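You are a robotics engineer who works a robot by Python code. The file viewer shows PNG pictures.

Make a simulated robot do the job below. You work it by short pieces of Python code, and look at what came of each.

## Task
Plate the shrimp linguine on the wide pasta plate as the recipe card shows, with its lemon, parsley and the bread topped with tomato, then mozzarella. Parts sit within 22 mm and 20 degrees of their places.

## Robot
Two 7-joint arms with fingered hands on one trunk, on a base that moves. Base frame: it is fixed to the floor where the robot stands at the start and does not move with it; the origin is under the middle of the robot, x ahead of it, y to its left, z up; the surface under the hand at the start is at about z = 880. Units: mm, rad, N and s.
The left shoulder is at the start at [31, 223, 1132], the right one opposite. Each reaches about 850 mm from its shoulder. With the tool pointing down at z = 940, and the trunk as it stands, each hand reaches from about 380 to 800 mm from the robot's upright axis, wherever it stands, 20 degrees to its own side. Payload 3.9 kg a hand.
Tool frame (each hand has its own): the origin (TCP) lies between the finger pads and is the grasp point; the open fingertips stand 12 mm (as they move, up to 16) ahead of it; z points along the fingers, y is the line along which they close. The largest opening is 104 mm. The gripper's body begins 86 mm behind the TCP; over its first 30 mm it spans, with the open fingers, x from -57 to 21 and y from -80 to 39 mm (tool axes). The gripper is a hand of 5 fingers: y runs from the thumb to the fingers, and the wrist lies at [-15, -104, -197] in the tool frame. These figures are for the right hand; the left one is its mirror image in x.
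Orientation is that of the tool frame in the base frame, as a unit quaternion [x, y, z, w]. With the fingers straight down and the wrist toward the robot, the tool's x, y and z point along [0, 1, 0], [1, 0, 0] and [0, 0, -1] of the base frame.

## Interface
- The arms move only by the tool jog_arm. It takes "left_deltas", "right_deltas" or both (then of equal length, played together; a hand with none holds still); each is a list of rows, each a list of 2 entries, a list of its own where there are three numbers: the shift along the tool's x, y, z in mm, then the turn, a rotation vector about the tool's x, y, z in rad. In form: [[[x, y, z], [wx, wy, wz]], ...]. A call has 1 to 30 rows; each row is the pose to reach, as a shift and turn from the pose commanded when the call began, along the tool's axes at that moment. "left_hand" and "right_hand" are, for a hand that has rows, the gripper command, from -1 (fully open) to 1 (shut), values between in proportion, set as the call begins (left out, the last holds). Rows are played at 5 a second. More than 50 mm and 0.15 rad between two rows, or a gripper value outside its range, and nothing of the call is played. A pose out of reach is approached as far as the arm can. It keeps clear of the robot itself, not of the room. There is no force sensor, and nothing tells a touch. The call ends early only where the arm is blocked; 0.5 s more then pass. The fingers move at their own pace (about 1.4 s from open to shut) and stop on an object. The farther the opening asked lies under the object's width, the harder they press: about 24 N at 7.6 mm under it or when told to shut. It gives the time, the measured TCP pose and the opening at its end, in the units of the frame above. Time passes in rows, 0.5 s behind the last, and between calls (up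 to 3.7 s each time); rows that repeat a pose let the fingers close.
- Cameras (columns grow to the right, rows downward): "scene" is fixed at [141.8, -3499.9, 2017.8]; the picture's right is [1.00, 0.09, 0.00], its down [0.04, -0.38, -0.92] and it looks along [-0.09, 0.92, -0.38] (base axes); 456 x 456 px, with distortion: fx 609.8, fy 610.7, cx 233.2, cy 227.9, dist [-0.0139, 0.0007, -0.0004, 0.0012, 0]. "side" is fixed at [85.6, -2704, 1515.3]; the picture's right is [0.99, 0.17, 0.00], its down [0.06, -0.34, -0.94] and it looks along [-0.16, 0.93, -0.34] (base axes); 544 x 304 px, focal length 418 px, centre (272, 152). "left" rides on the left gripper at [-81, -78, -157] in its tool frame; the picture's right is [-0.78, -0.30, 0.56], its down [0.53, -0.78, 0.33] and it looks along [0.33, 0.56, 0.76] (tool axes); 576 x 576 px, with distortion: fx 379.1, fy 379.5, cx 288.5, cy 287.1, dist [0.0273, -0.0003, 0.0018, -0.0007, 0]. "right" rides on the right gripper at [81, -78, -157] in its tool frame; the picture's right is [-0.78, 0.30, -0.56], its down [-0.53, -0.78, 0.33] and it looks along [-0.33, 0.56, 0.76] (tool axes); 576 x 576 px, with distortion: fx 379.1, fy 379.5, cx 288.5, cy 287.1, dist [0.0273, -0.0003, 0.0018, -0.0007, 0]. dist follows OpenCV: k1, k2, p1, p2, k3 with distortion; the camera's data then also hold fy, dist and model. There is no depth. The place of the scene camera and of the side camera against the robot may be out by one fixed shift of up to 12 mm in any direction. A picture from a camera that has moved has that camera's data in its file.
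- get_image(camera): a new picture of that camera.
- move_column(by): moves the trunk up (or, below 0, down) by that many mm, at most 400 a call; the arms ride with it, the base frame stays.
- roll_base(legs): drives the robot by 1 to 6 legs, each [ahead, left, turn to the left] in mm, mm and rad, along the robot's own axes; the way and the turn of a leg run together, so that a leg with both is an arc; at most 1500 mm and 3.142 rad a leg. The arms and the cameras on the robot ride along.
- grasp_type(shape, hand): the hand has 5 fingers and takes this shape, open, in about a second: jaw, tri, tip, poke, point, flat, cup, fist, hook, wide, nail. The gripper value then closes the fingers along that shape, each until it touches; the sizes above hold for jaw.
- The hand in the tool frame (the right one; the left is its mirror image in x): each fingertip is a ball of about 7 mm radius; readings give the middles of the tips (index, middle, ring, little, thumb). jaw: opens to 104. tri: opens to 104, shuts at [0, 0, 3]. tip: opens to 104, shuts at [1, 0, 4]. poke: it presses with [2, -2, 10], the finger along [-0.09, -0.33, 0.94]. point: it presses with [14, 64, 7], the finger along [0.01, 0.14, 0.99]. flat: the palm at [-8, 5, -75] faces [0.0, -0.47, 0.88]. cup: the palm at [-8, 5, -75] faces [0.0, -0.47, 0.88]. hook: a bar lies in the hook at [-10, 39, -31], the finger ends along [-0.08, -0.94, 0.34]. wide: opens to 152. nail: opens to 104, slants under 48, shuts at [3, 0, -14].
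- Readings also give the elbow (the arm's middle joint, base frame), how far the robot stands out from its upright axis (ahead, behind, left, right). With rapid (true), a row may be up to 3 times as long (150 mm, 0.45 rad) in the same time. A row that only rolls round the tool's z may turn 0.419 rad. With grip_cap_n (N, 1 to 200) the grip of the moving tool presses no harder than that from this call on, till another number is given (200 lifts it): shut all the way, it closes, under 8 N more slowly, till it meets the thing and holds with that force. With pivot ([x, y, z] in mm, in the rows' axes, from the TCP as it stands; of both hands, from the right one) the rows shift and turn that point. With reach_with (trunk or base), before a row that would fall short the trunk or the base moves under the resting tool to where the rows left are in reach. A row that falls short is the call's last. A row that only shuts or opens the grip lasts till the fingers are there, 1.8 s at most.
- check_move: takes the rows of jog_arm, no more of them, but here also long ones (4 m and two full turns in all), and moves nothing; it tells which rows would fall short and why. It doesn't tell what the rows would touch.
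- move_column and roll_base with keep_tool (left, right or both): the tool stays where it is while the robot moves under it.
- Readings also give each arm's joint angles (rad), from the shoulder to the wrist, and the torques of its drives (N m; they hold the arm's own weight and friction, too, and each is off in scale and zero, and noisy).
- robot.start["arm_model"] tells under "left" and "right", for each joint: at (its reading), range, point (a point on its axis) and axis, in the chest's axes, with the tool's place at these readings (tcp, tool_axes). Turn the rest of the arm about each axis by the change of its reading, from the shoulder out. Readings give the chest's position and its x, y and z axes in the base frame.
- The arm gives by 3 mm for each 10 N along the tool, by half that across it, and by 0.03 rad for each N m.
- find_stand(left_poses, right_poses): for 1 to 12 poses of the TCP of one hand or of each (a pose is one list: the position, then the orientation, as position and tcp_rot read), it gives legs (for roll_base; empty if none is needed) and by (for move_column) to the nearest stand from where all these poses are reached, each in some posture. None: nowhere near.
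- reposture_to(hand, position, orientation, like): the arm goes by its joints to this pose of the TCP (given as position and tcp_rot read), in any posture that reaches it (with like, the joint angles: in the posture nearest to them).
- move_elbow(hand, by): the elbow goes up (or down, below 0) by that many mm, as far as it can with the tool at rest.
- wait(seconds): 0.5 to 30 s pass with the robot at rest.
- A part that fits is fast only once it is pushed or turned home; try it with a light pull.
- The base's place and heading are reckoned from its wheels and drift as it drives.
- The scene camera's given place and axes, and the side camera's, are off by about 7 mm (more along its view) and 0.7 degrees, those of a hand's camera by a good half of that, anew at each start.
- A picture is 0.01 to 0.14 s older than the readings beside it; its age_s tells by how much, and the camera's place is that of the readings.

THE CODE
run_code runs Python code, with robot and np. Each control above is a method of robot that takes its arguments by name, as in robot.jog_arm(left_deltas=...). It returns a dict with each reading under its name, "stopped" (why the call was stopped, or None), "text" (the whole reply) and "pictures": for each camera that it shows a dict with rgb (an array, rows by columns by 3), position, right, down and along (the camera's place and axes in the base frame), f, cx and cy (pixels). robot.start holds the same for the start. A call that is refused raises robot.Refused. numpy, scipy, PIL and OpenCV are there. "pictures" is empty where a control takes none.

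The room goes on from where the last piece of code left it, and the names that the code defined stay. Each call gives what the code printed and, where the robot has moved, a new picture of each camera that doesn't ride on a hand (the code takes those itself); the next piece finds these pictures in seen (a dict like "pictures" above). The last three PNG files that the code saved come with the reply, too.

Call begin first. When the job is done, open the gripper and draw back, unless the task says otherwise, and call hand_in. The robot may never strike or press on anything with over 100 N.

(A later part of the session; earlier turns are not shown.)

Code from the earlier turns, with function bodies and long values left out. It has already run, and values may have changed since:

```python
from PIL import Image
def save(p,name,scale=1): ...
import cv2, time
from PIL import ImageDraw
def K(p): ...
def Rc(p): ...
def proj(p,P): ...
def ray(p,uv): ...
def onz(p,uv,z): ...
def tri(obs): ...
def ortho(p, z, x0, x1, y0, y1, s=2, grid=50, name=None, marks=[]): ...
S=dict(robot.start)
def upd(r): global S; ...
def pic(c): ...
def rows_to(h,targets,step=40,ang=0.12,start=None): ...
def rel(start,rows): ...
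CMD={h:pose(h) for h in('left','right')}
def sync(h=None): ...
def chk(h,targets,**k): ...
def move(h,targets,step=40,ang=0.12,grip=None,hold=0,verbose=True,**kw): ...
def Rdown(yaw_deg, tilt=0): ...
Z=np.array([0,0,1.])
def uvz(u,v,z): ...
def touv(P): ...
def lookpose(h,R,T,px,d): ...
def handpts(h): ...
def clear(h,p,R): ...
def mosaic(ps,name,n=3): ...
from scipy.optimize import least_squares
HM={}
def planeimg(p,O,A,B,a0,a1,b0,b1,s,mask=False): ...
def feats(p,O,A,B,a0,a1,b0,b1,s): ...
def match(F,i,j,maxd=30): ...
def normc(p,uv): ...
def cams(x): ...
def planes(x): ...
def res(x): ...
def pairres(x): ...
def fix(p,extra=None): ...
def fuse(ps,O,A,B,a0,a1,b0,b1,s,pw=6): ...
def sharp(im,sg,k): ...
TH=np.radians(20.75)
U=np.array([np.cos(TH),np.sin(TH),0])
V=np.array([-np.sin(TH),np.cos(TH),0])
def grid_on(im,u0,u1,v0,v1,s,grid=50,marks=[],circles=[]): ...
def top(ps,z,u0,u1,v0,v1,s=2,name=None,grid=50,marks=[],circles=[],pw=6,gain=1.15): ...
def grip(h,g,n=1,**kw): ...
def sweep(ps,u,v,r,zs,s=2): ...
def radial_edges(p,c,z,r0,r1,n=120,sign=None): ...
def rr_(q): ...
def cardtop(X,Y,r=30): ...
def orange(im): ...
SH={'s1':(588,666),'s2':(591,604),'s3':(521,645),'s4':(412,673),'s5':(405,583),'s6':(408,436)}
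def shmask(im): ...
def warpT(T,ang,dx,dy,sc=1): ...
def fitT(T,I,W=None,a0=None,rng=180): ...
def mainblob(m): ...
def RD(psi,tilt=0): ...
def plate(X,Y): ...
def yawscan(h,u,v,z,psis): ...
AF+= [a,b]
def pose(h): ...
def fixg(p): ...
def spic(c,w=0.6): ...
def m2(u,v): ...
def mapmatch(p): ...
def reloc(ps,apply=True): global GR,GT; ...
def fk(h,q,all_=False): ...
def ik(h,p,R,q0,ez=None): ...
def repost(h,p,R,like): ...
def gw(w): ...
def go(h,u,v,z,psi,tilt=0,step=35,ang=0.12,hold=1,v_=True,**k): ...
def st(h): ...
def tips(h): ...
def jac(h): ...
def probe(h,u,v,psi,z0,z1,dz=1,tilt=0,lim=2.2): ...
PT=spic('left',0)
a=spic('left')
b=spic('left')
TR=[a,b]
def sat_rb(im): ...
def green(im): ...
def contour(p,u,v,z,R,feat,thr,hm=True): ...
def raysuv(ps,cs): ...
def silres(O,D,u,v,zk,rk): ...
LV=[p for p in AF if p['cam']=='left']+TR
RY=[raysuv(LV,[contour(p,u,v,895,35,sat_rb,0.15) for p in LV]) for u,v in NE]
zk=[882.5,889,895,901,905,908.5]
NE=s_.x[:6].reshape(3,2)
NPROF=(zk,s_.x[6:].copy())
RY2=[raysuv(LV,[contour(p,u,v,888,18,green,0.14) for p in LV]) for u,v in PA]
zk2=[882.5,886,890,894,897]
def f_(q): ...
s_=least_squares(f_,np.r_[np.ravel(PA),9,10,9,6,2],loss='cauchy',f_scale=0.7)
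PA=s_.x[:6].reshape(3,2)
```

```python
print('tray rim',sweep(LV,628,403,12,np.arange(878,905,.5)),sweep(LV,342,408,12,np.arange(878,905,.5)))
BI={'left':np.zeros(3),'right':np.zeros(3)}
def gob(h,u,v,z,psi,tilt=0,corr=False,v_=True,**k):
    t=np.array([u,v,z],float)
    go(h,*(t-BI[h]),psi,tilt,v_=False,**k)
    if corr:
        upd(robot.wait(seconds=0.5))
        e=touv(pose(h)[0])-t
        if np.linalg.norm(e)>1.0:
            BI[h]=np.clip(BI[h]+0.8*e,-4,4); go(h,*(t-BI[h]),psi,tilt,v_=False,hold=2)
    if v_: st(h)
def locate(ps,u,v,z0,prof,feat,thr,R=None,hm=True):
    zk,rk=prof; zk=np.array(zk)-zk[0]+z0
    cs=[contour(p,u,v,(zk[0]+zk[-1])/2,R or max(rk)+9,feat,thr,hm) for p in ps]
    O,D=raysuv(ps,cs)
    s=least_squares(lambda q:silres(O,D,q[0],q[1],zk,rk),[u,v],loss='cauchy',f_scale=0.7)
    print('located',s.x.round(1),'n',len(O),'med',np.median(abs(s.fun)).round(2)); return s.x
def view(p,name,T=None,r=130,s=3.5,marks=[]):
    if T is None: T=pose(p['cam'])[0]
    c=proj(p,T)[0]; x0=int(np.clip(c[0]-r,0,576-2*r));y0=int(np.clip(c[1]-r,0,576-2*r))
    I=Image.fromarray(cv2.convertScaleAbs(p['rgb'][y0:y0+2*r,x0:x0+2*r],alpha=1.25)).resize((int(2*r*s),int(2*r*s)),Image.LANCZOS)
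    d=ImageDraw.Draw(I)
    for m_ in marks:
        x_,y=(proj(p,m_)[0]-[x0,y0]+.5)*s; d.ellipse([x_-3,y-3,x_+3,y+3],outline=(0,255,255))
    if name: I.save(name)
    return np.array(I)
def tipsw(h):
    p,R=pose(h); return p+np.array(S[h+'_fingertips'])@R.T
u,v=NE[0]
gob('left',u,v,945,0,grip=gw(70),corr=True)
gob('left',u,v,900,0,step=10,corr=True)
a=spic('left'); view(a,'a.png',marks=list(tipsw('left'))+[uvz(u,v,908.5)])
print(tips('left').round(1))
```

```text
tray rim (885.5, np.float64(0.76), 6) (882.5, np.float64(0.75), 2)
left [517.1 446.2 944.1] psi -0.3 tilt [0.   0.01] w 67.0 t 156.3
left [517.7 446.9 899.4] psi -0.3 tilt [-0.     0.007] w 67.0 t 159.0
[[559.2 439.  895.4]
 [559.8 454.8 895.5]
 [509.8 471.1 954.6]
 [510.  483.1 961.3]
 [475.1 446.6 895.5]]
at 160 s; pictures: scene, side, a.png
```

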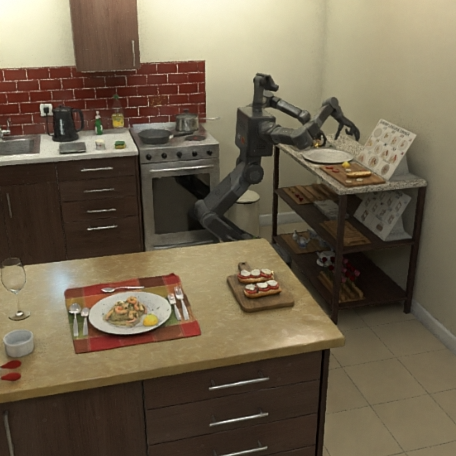

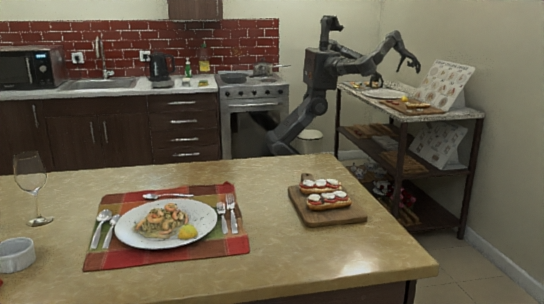

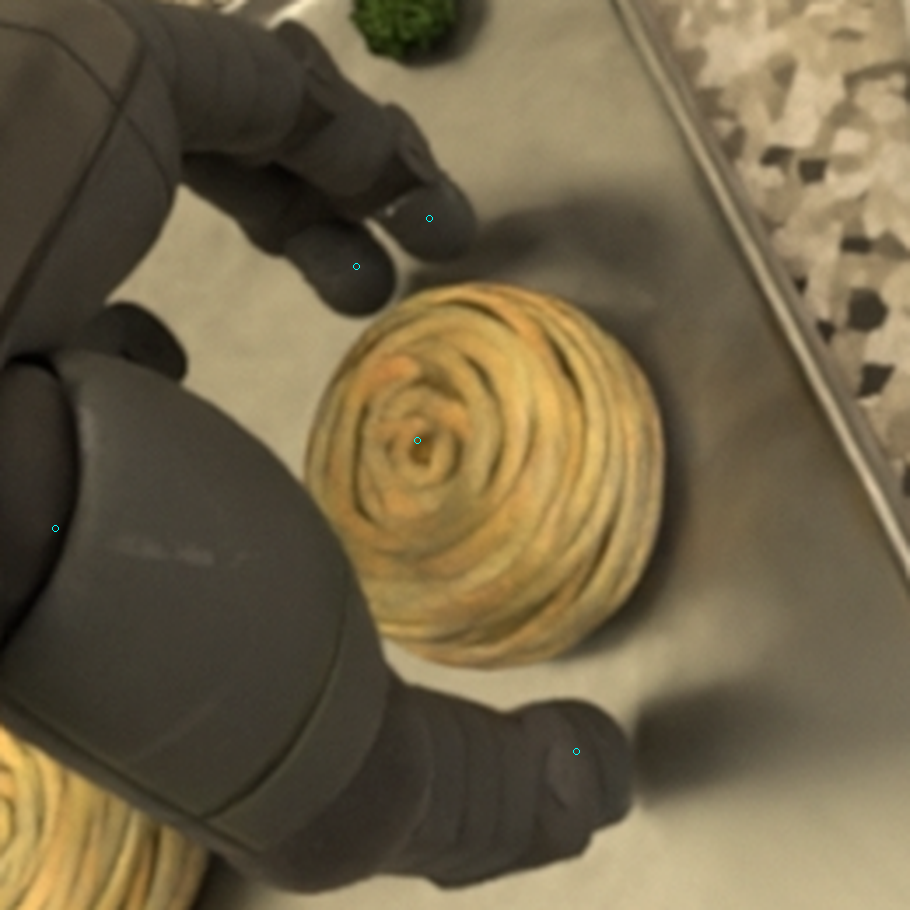

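```python
def close(h,cap=4):
    for i in range(3):
        w0=S[h+'_grip_width']; grip(h,1,grip_cap_n=cap); print('w',S[h+'_grip_width'],S['time'])
        if abs(S[h+'_grip_width']-w0)<2.5: break
    print(S[h+'_fingertips'])
close('left',4)
a=spic('left',0)
gob('left',u,v,915,0,step=4)
b=spic('left')
Image.fromarray(np.hstack([view(a,None,s=3),view(b,None,s=3)])).save('a.png'); print(S['left_fingertips'])
```

```text
w 48.2 163.3
w 48.2 163.8
[[-8.8, 30.6, 4.3], [9.6, 31.4, 4.4], [25.6, -7.1, -62.7], [35.8, -7.4, -68.4], [0.3, -32.8, 2.8]]
left [517.9 446.4 914.6] psi -0.3 tilt [-0.     0.007] w 47.9 t 165.0
[[-8.8, 30.6, 4.3], [9.6, 31.4, 4.4], [25.6, -7.1, -62.7], [35.8, -7.4, -68.4], [0.3, -32.8, 2.8]]
at 166 s; pictures: scene, side, a.png
```

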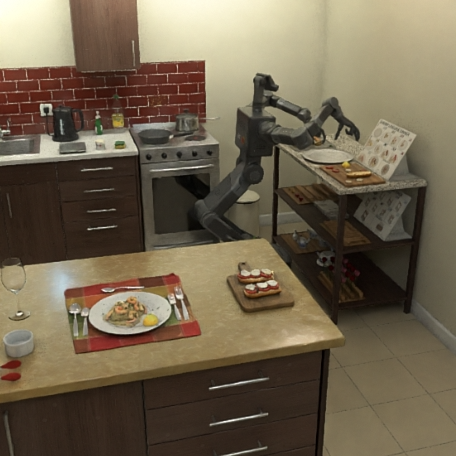

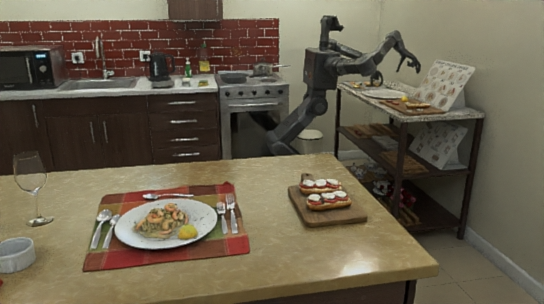

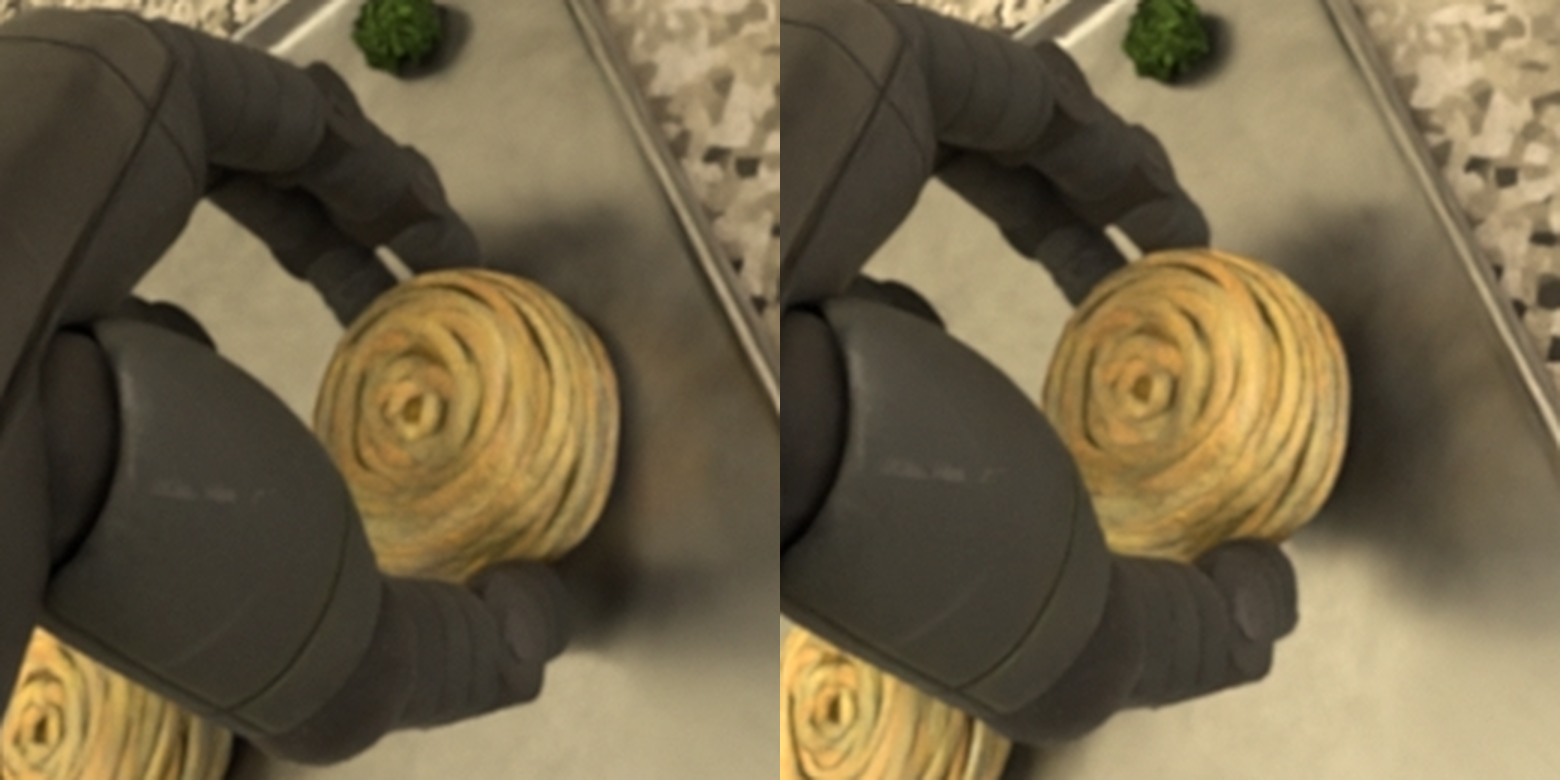

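```python
TGT={'A':(-61.2,22.1),'B':(-0.2,0.2),'C':(-49,-40.5),'D':(-52.7,78.5),'E':(8.6,-59.5),'F':(-31.9,-92.6),'lem':(63.8,-68),'p1':(-146.5,26),'p2':(-144.4,-38.5),'p3':(-114.8,-96.2),'t1':(16.8,76.4),'t2':(47.5,40.6),'t3':(78.1,4.4)}
TU={k:plate(*v_) for k,v_ in TGT.items()}
def inhand(h,p,z,prof,feat,thr):
    P=touv(pose(h)[0]); return locate([p],P[0],P[1],z,prof,feat,thr,hm=False)-P[:2]
gob('left',u,v,955,0,step=12)
tu,tv=TU['B']
gob('left',tu,tv,955,0,step=25)
gob('left',tu,tv,910,0,step=10,corr=True)
gob('left',tu,tv,902.3,0,step=2.5,hold=2)
a=spic('left',0)
grip('left',gw(68),2); st('left')
b=spic('left',0)
gob('left',tu,tv,960,0,step=10)
c=spic('left')
Image.fromarray(np.hstack([view(a,None,s=2.2),view(b,None,s=2.2),view(c,None,uvz(tu,tv,900),s=2.2)])).save('a.png')
print(locate([b,c],tu,tv,885.5,NPROF,sat_rb,0.17,hm=False)-TU['B'])
```

```text
left [517.8 446.9 953.8] psi -0.3 tilt [-0.001  0.009] w 47.6 t 169.2
left [487.3 203.  954. ] psi -0.3 tilt [-0.001  0.009] w 47.6 t 171.9
left [489.4 204.6 910.3] psi -0.3 tilt [0.   0.01] w 47.9 t 175.0
left [488.4 204.6 901.1] psi -0.3 tilt [0.   0.01] w 47.9 t 176.5
left [488.4 204.7 900.8] psi -0.3 tilt [-0.001  0.009] w 67.8 t 178.4
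left [488.5 205.  962.4] psi -0.3 tilt [-0.001  0.009] w 67.8 t 180.3
located [488.2 207.4] n 125 med 0.56
[-0.74790493  2.38709925]
at 181 s; pictures: scene, side, a.png
```

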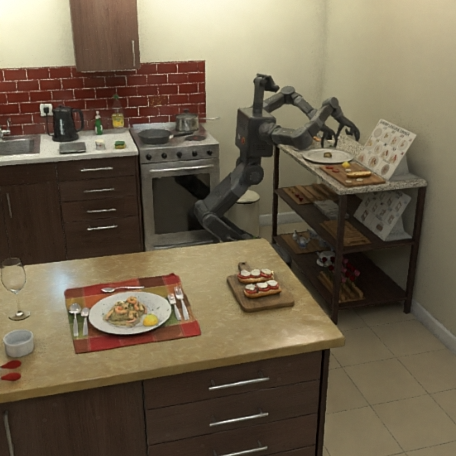

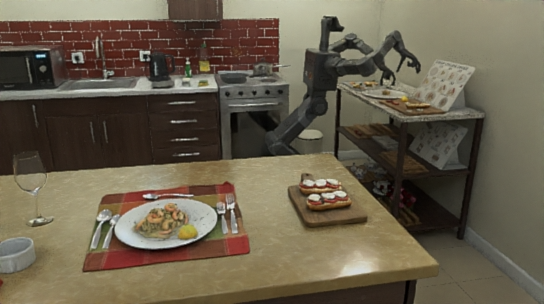

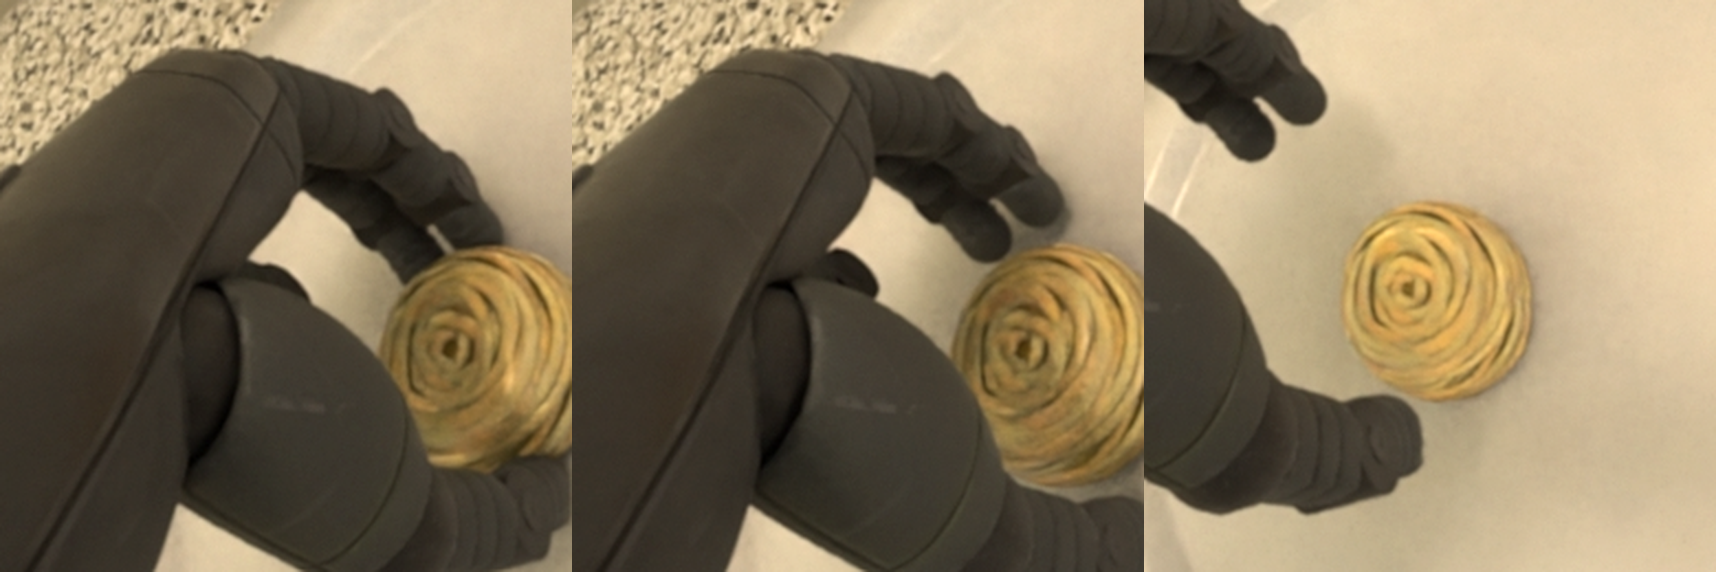

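```python
_view=view
def view(p,name=None,T=None,r=130,s=3,marks=[]): return _view(p,name,p['tcp'][0] if T is None else T,r,s,marks)
def strip(ims,name='a.png'): Image.fromarray(np.hstack(ims)).save(name)
print('top z',sweep([b,c],488,207,10,np.arange(900,925,.5)))
def pick(h,u,v,z,psi,w,cap=4,zh=950,tilt=0,lift=15):
    gob(h,u,v,zh,psi,tilt,grip=gw(w),corr=True,v_=False)
    gob(h,u,v,z+8,psi,tilt,step=10,corr=True,v_=False)
    gob(h,u,v,z,psi,tilt,step=3,hold=2)
    a=spic(h,0); close(h,cap); st(h); zp=touv(pose(h)[0])[2]; b=spic(h,0)
    gob(h,u,v,z+lift,psi,tilt,step=4); c=spic(h)
    strip([view(x_,s=2.2) for x_ in(a,b,c)]); return a,b,c
u,v=NE[1]
a,b,c=pick('left',u,v,900,0,70)
```

```text
top z (900.0, np.int64(-1), 0)
left [503.6 543.1 898.9] psi -0.3 tilt [-0.     0.007] w 69.5 t 190.3
w 48.7 191.7
w 47.5 192.3
[[-8.8, 28.9, 3.2], [8.7, 29.3, 4.1], [24.4, -7.7, -62.4], [37.2, -7.2, -67.4], [-0.2, -33.9, 3.2]]
left [503.7 543.  898.9] psi -0.3 tilt [-0.     0.007] w 47.5 t 192.3
left [503.9 542.9 915.5] psi -0.3 tilt [-0.     0.007] w 47.3 t 193.8
at 195 s; pictures: scene, side, a.png
```

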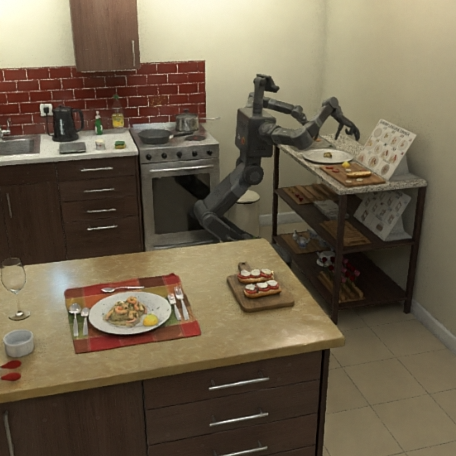

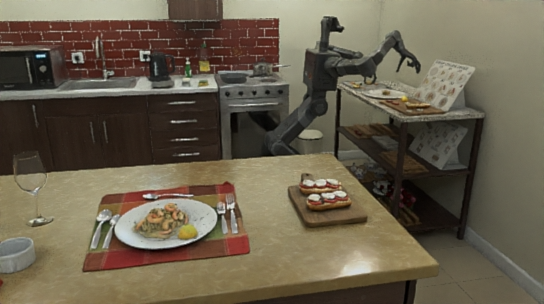

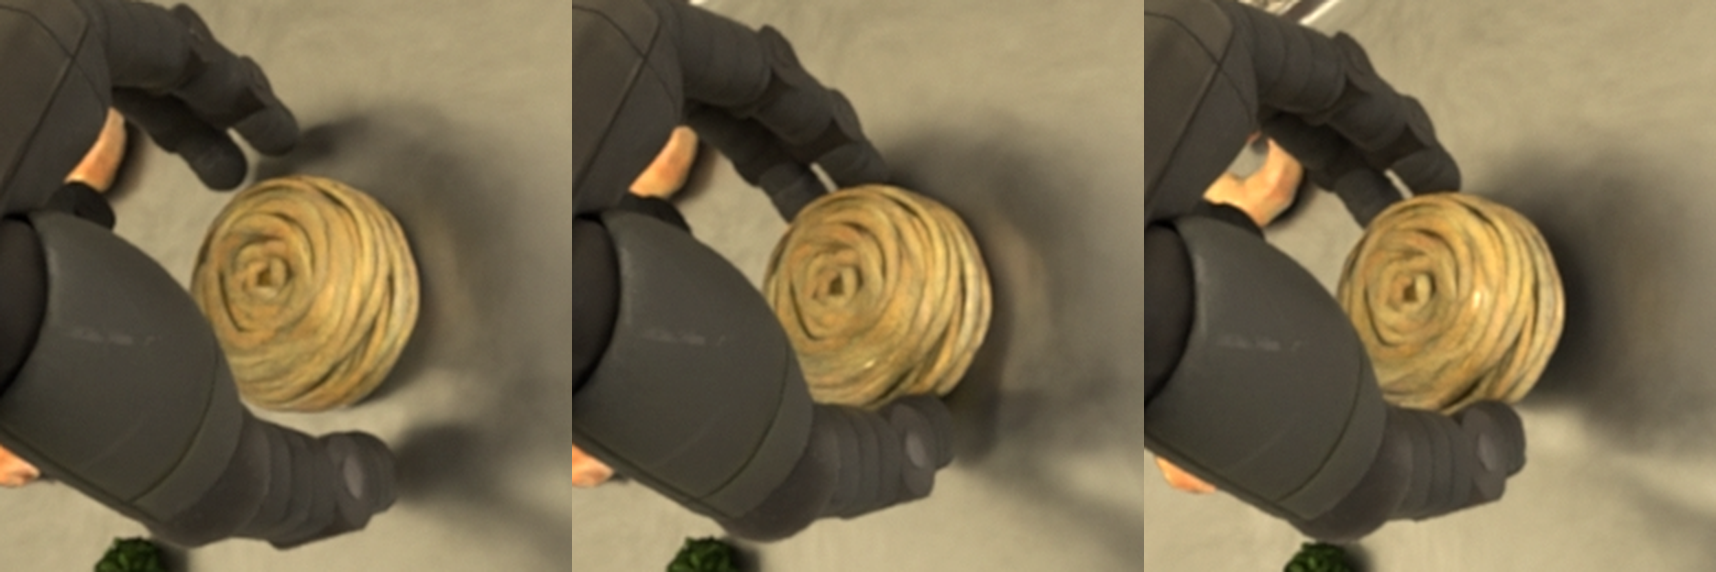

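```python
def cur(h):
    p,R=CMD[h]; return (*(touv(p)+BI[h]),np.degrees(np.arctan2(R[1,1],R[0,1])-TH))
def rot2(o,deg):
    a=np.radians(deg); return np.array([o[0]*np.cos(a)-o[1]*np.sin(a),o[0]*np.sin(a)+o[1]*np.cos(a)])
def carry(h,u,v,psi,zh=960,z=None,tilt=0,step=25):
    u0,v0,z0,p0=cur(h)
    if z0<zh-1: gob(h,u0,v0,zh,p0,tilt,step=12,hold=0,v_=False)
    gob(h,u,v,zh,psi,tilt,step=step,ang=0.09,v_=False)
    if z is not None: gob(h,u,v,z,psi,tilt,step=10,corr=True)
def release(h,u,v,z,psi,w,zh=960,tilt=0,slow=False):
    gob(h,u,v,z,psi,tilt,step=2.5,hold=2)
    a=spic(h,0)
    grip(h,gw(w),2); st(h)
    b=spic(h,0)
    gob(h,u,v,z+14,psi,tilt,step=4,hold=0,v_=False)
    gob(h,u,v,zh,psi,tilt,step=12,v_=False)
    c=spic(h)
    strip([view(a,s=2.2),view(b,s=2.2),view(c,None,uvz(u,v,z),s=2.2)]); return a,b,c
off=inhand('left',c,882.5+16.6,NPROF,sat_rb,0.17); print(off)
t=TU['A']-rot2(off,-20)
carry('left',*t,-20,z=910)
a,b,c=release('left',*t,902,-20,67)
print(locate([b,c],*TU['A'],885,NPROF,sat_rb,0.17,hm=False)-TU['A'])
```

```text
located [505.5 543. ] n 61 med 1.79
[1.73348791 0.11746479]
left [510.2 267.4 910.6] psi -20.3 tilt [0.002 0.001] w 46.7 t 203.8
left [508.6 265.4 902.9] psi -20.3 tilt [ 0.003 -0.001] w 46.9 t 205.2
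left [508.9 266.3 901.8] psi -20.3 tilt [0.002 0.001] w 66.8 t 207.1
located [508.4 268.5] n 129 med 1.01
[-2.38712023  2.49909735]
at 211 s; pictures: scene, side, a.png
```

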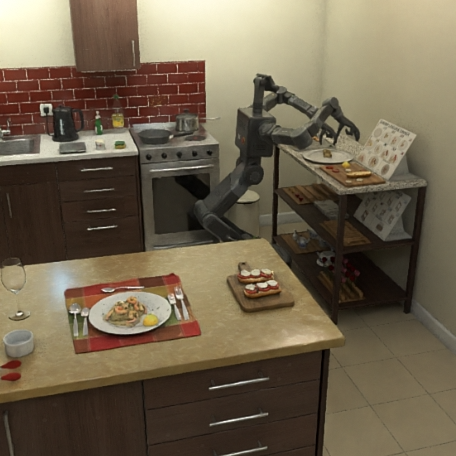

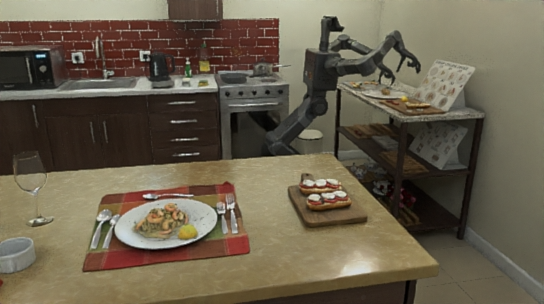

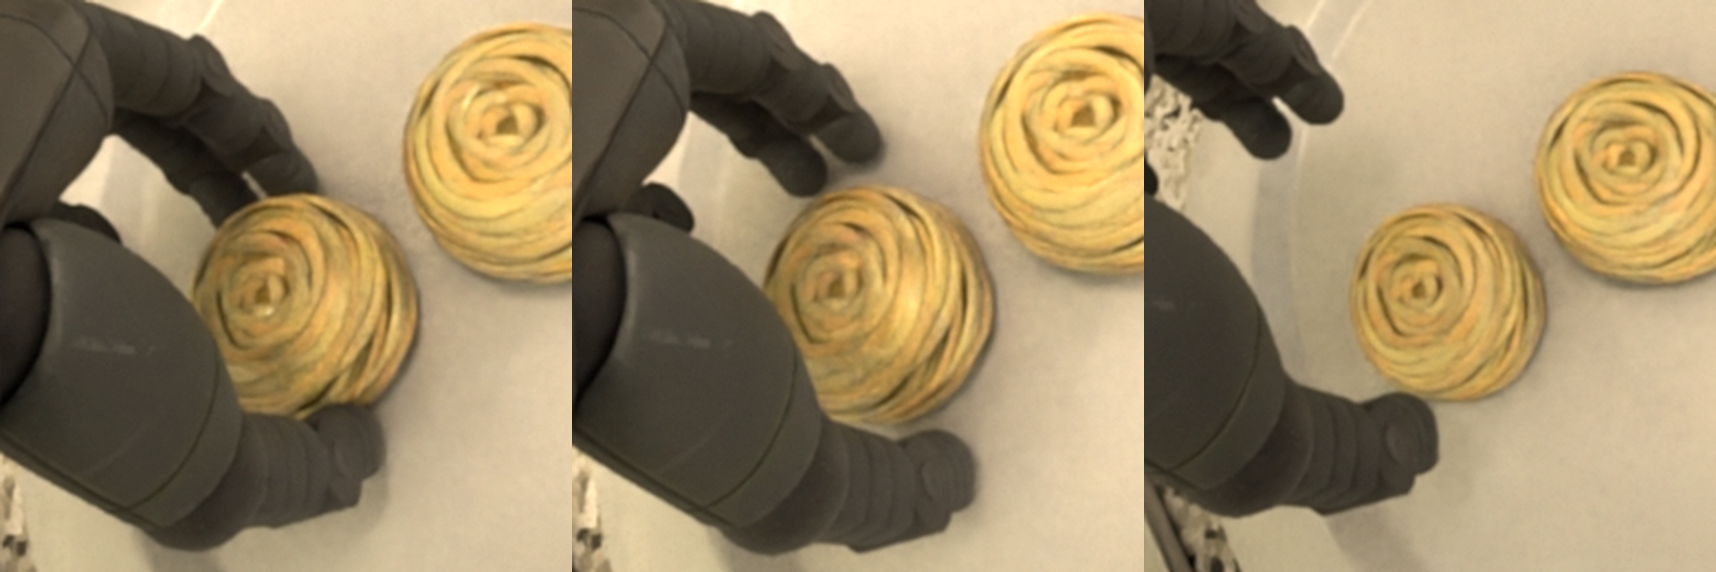

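```python
u,v=NE[2]
gob('left',u,v,960,50,grip=gw(66))
d=spic('left'); print(locate([d],u,v,882.5,NPROF,sat_rb,0.15,hm=False)-NE[2])
a,b,c=pick('left',u,v,900.5,50,66)
```

```text
left [385.6 512.6 958.9] psi 49.7 tilt [-0.002  0.004] w 66.7 t 215.6
located [386.4 512.1] n 64 med 0.31
[0.58616053 0.48029883]
left [384.6 511.3 900.4] psi 49.8 tilt [-0.003  0.007] w 66.0 t 221.8
w 47.9 223.5
w 47.6 223.9
[[-8.1, 30.8, 3.7], [8.7, 30.0, 3.5], [24.3, -6.3, -62.0], [36.4, -7.0, -67.0], [-0.4, -33.4, 3.2]]
left [384.6 511.2 900.4] psi 49.8 tilt [-0.001  0.005] w 47.6 t 223.9
left [385.9 512.8 914.8] psi 49.8 tilt [-0.001  0.005] w 47.6 t 225.2
at 226 s; pictures: scene, side, a.png
```

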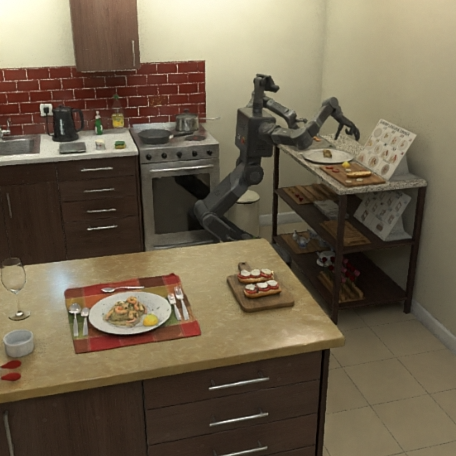

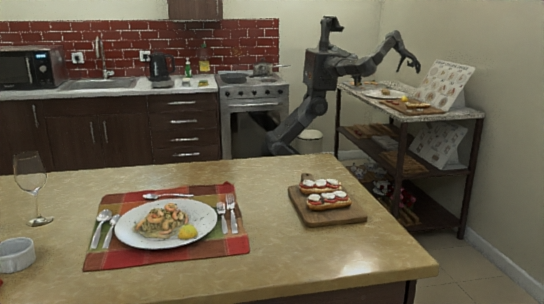

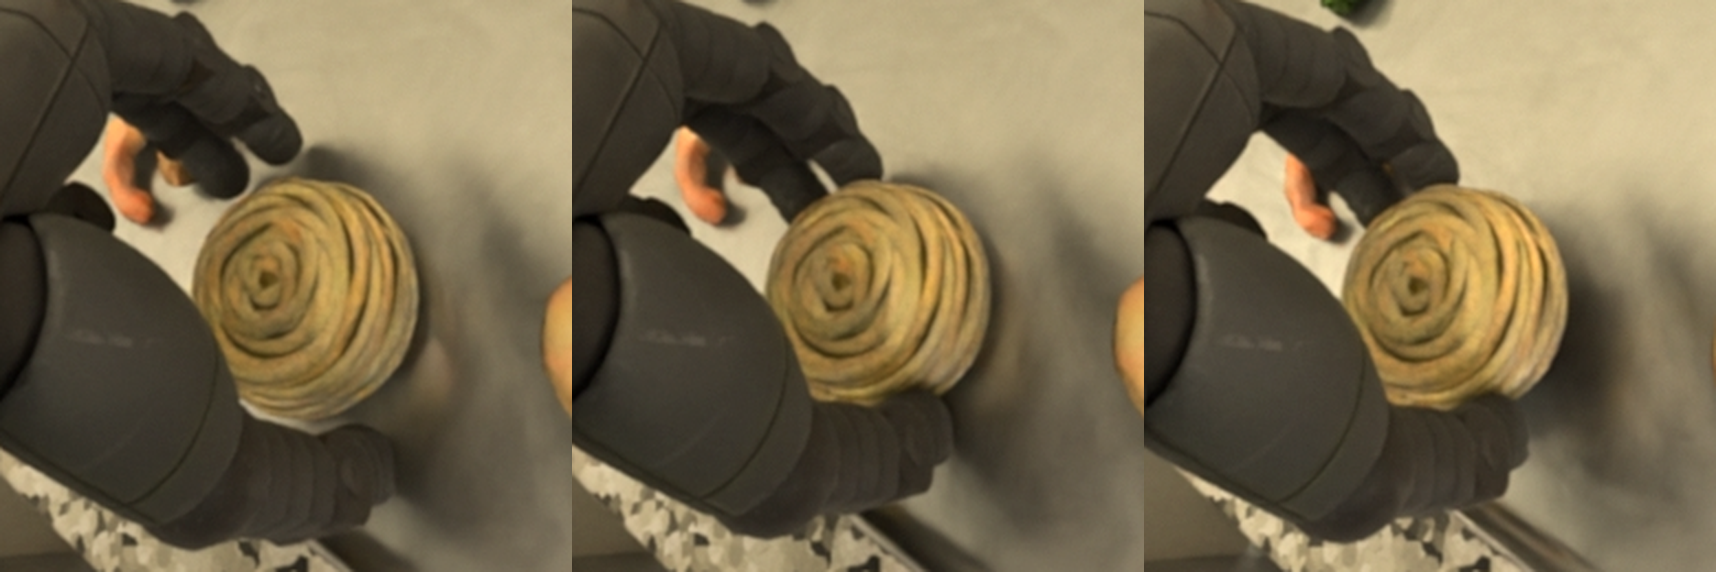

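```python
t=TU['C']+[-1.5,1.0]
carry('left',*t,68,z=912)
a,b,c=release('left',*t,903.2,68,66)
PV=[c]
for pp in [(470,250,1000,30,20),(480,290,990,-20,20)]:
    gob('left',*pp); PV.append(spic('left'))
NP={}
for k in 'ABC':
    NP[k]=locate(PV,*TU[k],885,NPROF,sat_rb,0.17,R=32); print(k,NP[k]-TU[k],sweep(PV,*NP[k],10,np.arange(900,925,.5)))
_=top(PV[1:],910,380,600,120,360,4,'b.png',marks=[TU[k] for k in 'ABC'])
```

```text
left [447.2 254.  911.7] psi 67.7 tilt [0.001 0.002] w 47.5 t 236.4
left [446.8 255.  902.7] psi 67.7 tilt [0.001 0.002] w 47.6 t 237.7
left [447.  255.2 902.7] psi 67.7 tilt [0.001 0.002] w 64.7 t 239.5
left [ 470.9  250.6 1000.5] psi 29.9 tilt [-0.29  -0.166] w 64.7 t 245.2
left [480.  289.7 991.2] psi -20.2 tilt [-0.317  0.127] w 64.7 t 248.1
located [506.8 268.5] n 184 med 0.68
A [-4.01323271  2.47582667] (915.0, np.float64(0.4), 3)
located [487.2 206.5] n 191 med 0.66
B [-1.69279798  1.53559415] (913.5, np.float64(0.42), 3)
located [446.7 254.4] n 195 med 0.85
C [-1.46718765  0.55555967] (914.0, np.float64(0.37), 3)
at 249 s; pictures: scene, side, a.png, b.png
```

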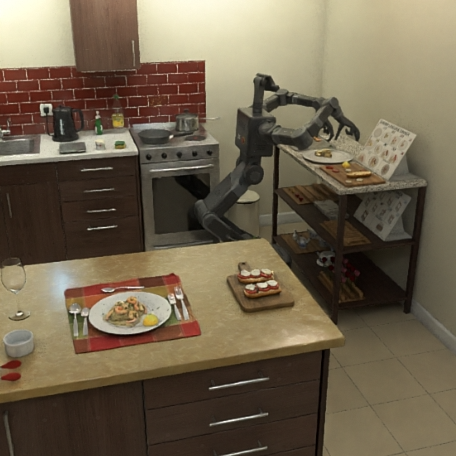

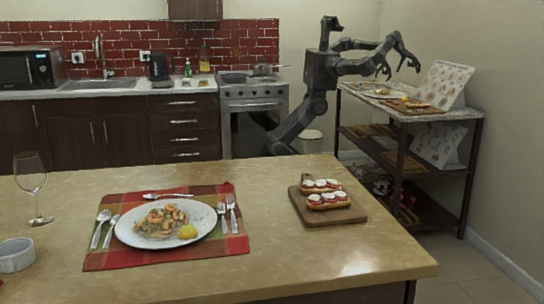

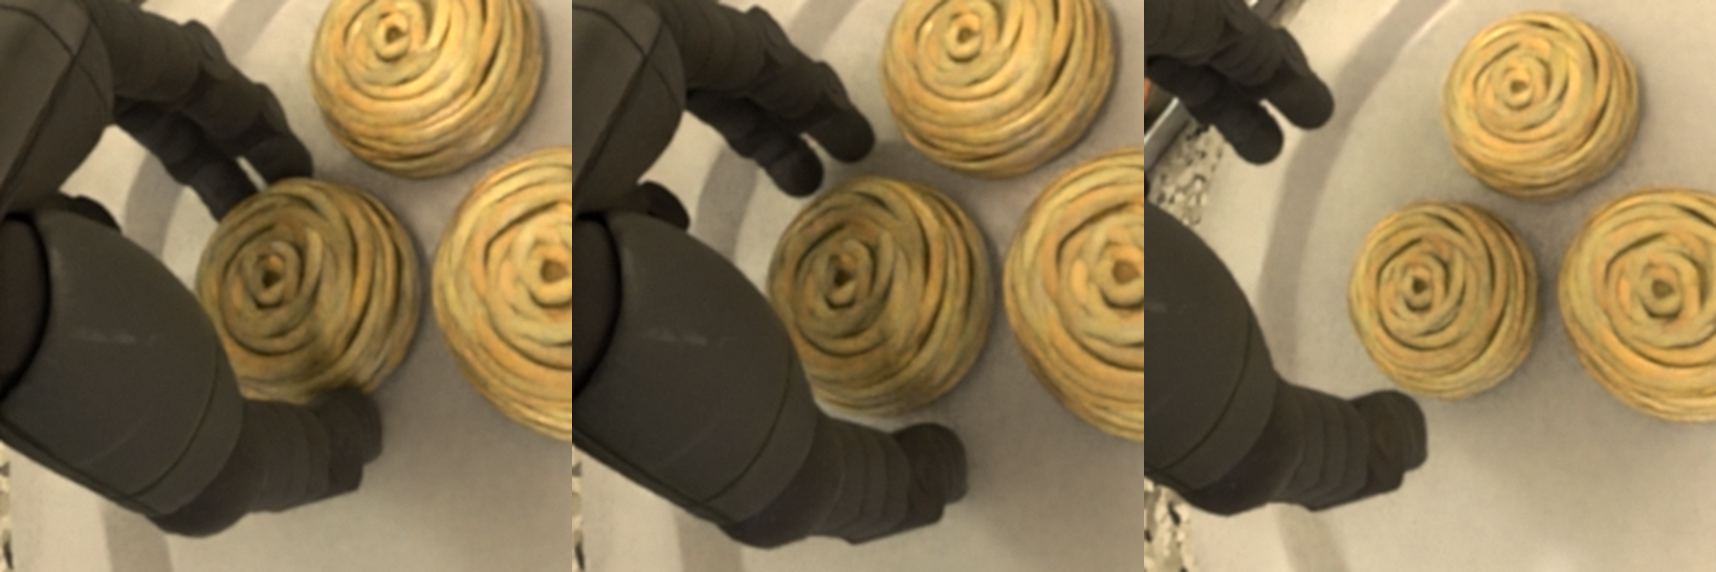

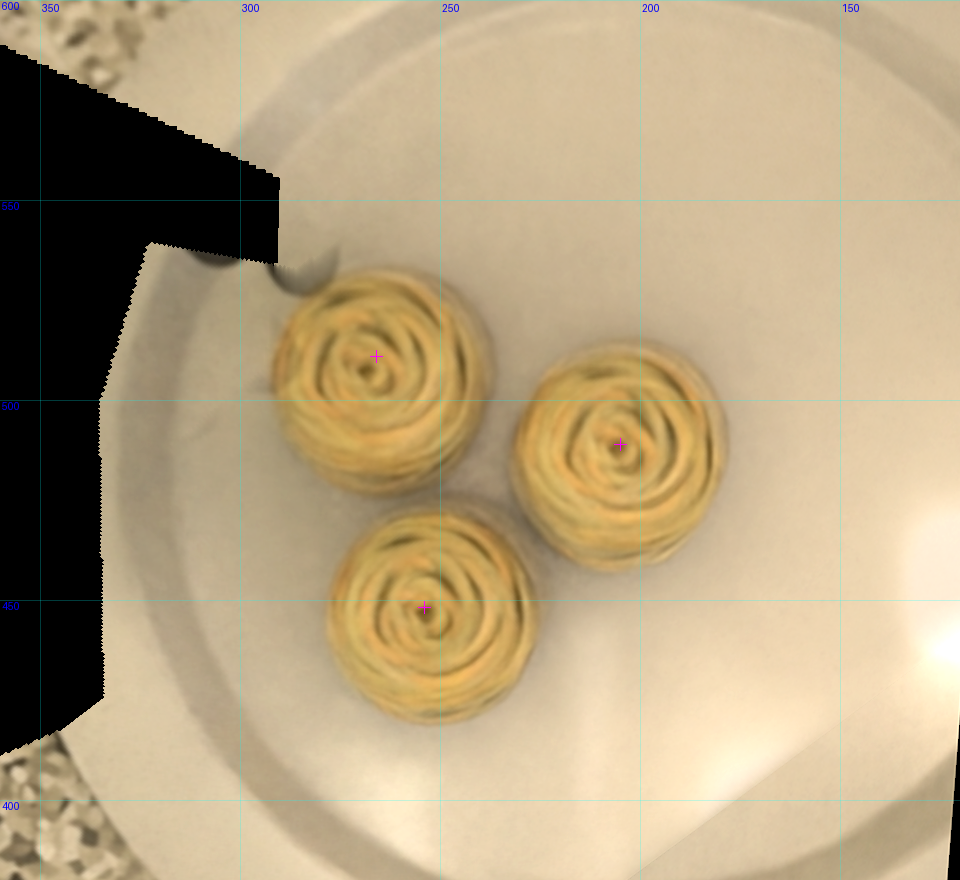

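```python
SV=[]
for pp in [(440,480,970,30,25),(380,400,935,60,0),(370,520,935,10,-10),(430,640,970,20,25),(560,650,970,30,25),(520,560,935,60,0),(440,560,935,-20,0)]:
    gob('left',*pp); SV.append(spic('left'))
mosaic(SV[:6],'a.png')
def carve(ps,u,v,z0,R=26,H=20,thr=0.165,feat=sat_rb):
    g=np.arange(-R,R+.1,0.75); zz=np.arange(z0,z0+H,0.75)
    UU,VV,ZZ=np.meshgrid(u-g,v-g,zz,indexing='ij'); P=UU.reshape(-1,1)*U+VV.reshape(-1,1)*V+ZZ.reshape(-1,1)*Z
    cnt=np.zeros(len(P)); n=0
    for p in ps:
        uv=proj(p,P).astype(np.float32); F=cv2.GaussianBlur(feat(p['rgb']),(0,0),0.6)
        ins=(uv.min(1)>1)&(uv.max(1)<574); ui=uv.clip(0,575).round().astype(int)
        dark=p['rgb'].max(2)<95
        ok=ins&~((HM2[p['cam']]>0)&cv2.dilate(dark.astype(np.uint8),np.ones((5,5)))>0)[ui[:,1],ui[:,0]]
        if ok.mean()<0.5: continue
        n+=1; cnt+=ok&(F[ui[:,1],ui[:,0]]<thr)
    return (cnt<=n//6).reshape(UU.shape),n,zz
HM2={}
for h in HM:
    m=HM[h].copy(); pts=np.array([(230,230),(576,230),(576,576),(230,520)])
    if h=='left': pts[:,0]=575-pts[:,0]
    cv2.fillPoly(m,[pts],255); HM2[h]=m
ims=[]
for k in ['s6','s5','s3']:
    vox,n,zz=carve(SV+TR+LV,*SH[k],882.5); print(k,n)
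    ims.append(np.hstack([vox[:,:,i]*255 for i in range(0,22,3)]).astype(np.uint8))
print(zz[0:22:3])
Image.fromarray(np.vstack(ims)).resize((70*8*3,70*3*3),Image.NEAREST).save('b.png')
```

```text
left [439.8 480.7 971.8] psi 30.1 tilt [-0.369 -0.206] w 64.7 t 253.1
left [380.  401.7 934.3] psi 59.7 tilt [0.002 0.008] w 64.8 t 256.3
left [370.  520.1 935.6] psi 9.3 tilt [0.17  0.033] w 64.8 t 259.3
left [431.2 641.9 970.3] psi 19.9 tilt [-0.4   -0.143] w 64.8 t 261.8
left [560.1 649.9 971. ] psi 29.9 tilt [-0.368 -0.204] w 64.8 t 264.6
left [522.  560.3 937.3] psi 59.6 tilt [0.007 0.005] w 64.8 t 267.2
left [440.7 560.9 936.9] psi -20.4 tilt [0.004 0.002] w 64.8 t 271.5
s6 14
s5 12
s3 8
[882.5  884.75 887.   889.25 891.5  893.75 896.   898.25]
at 272 s; pictures: scene, side, a.png, b.png
```

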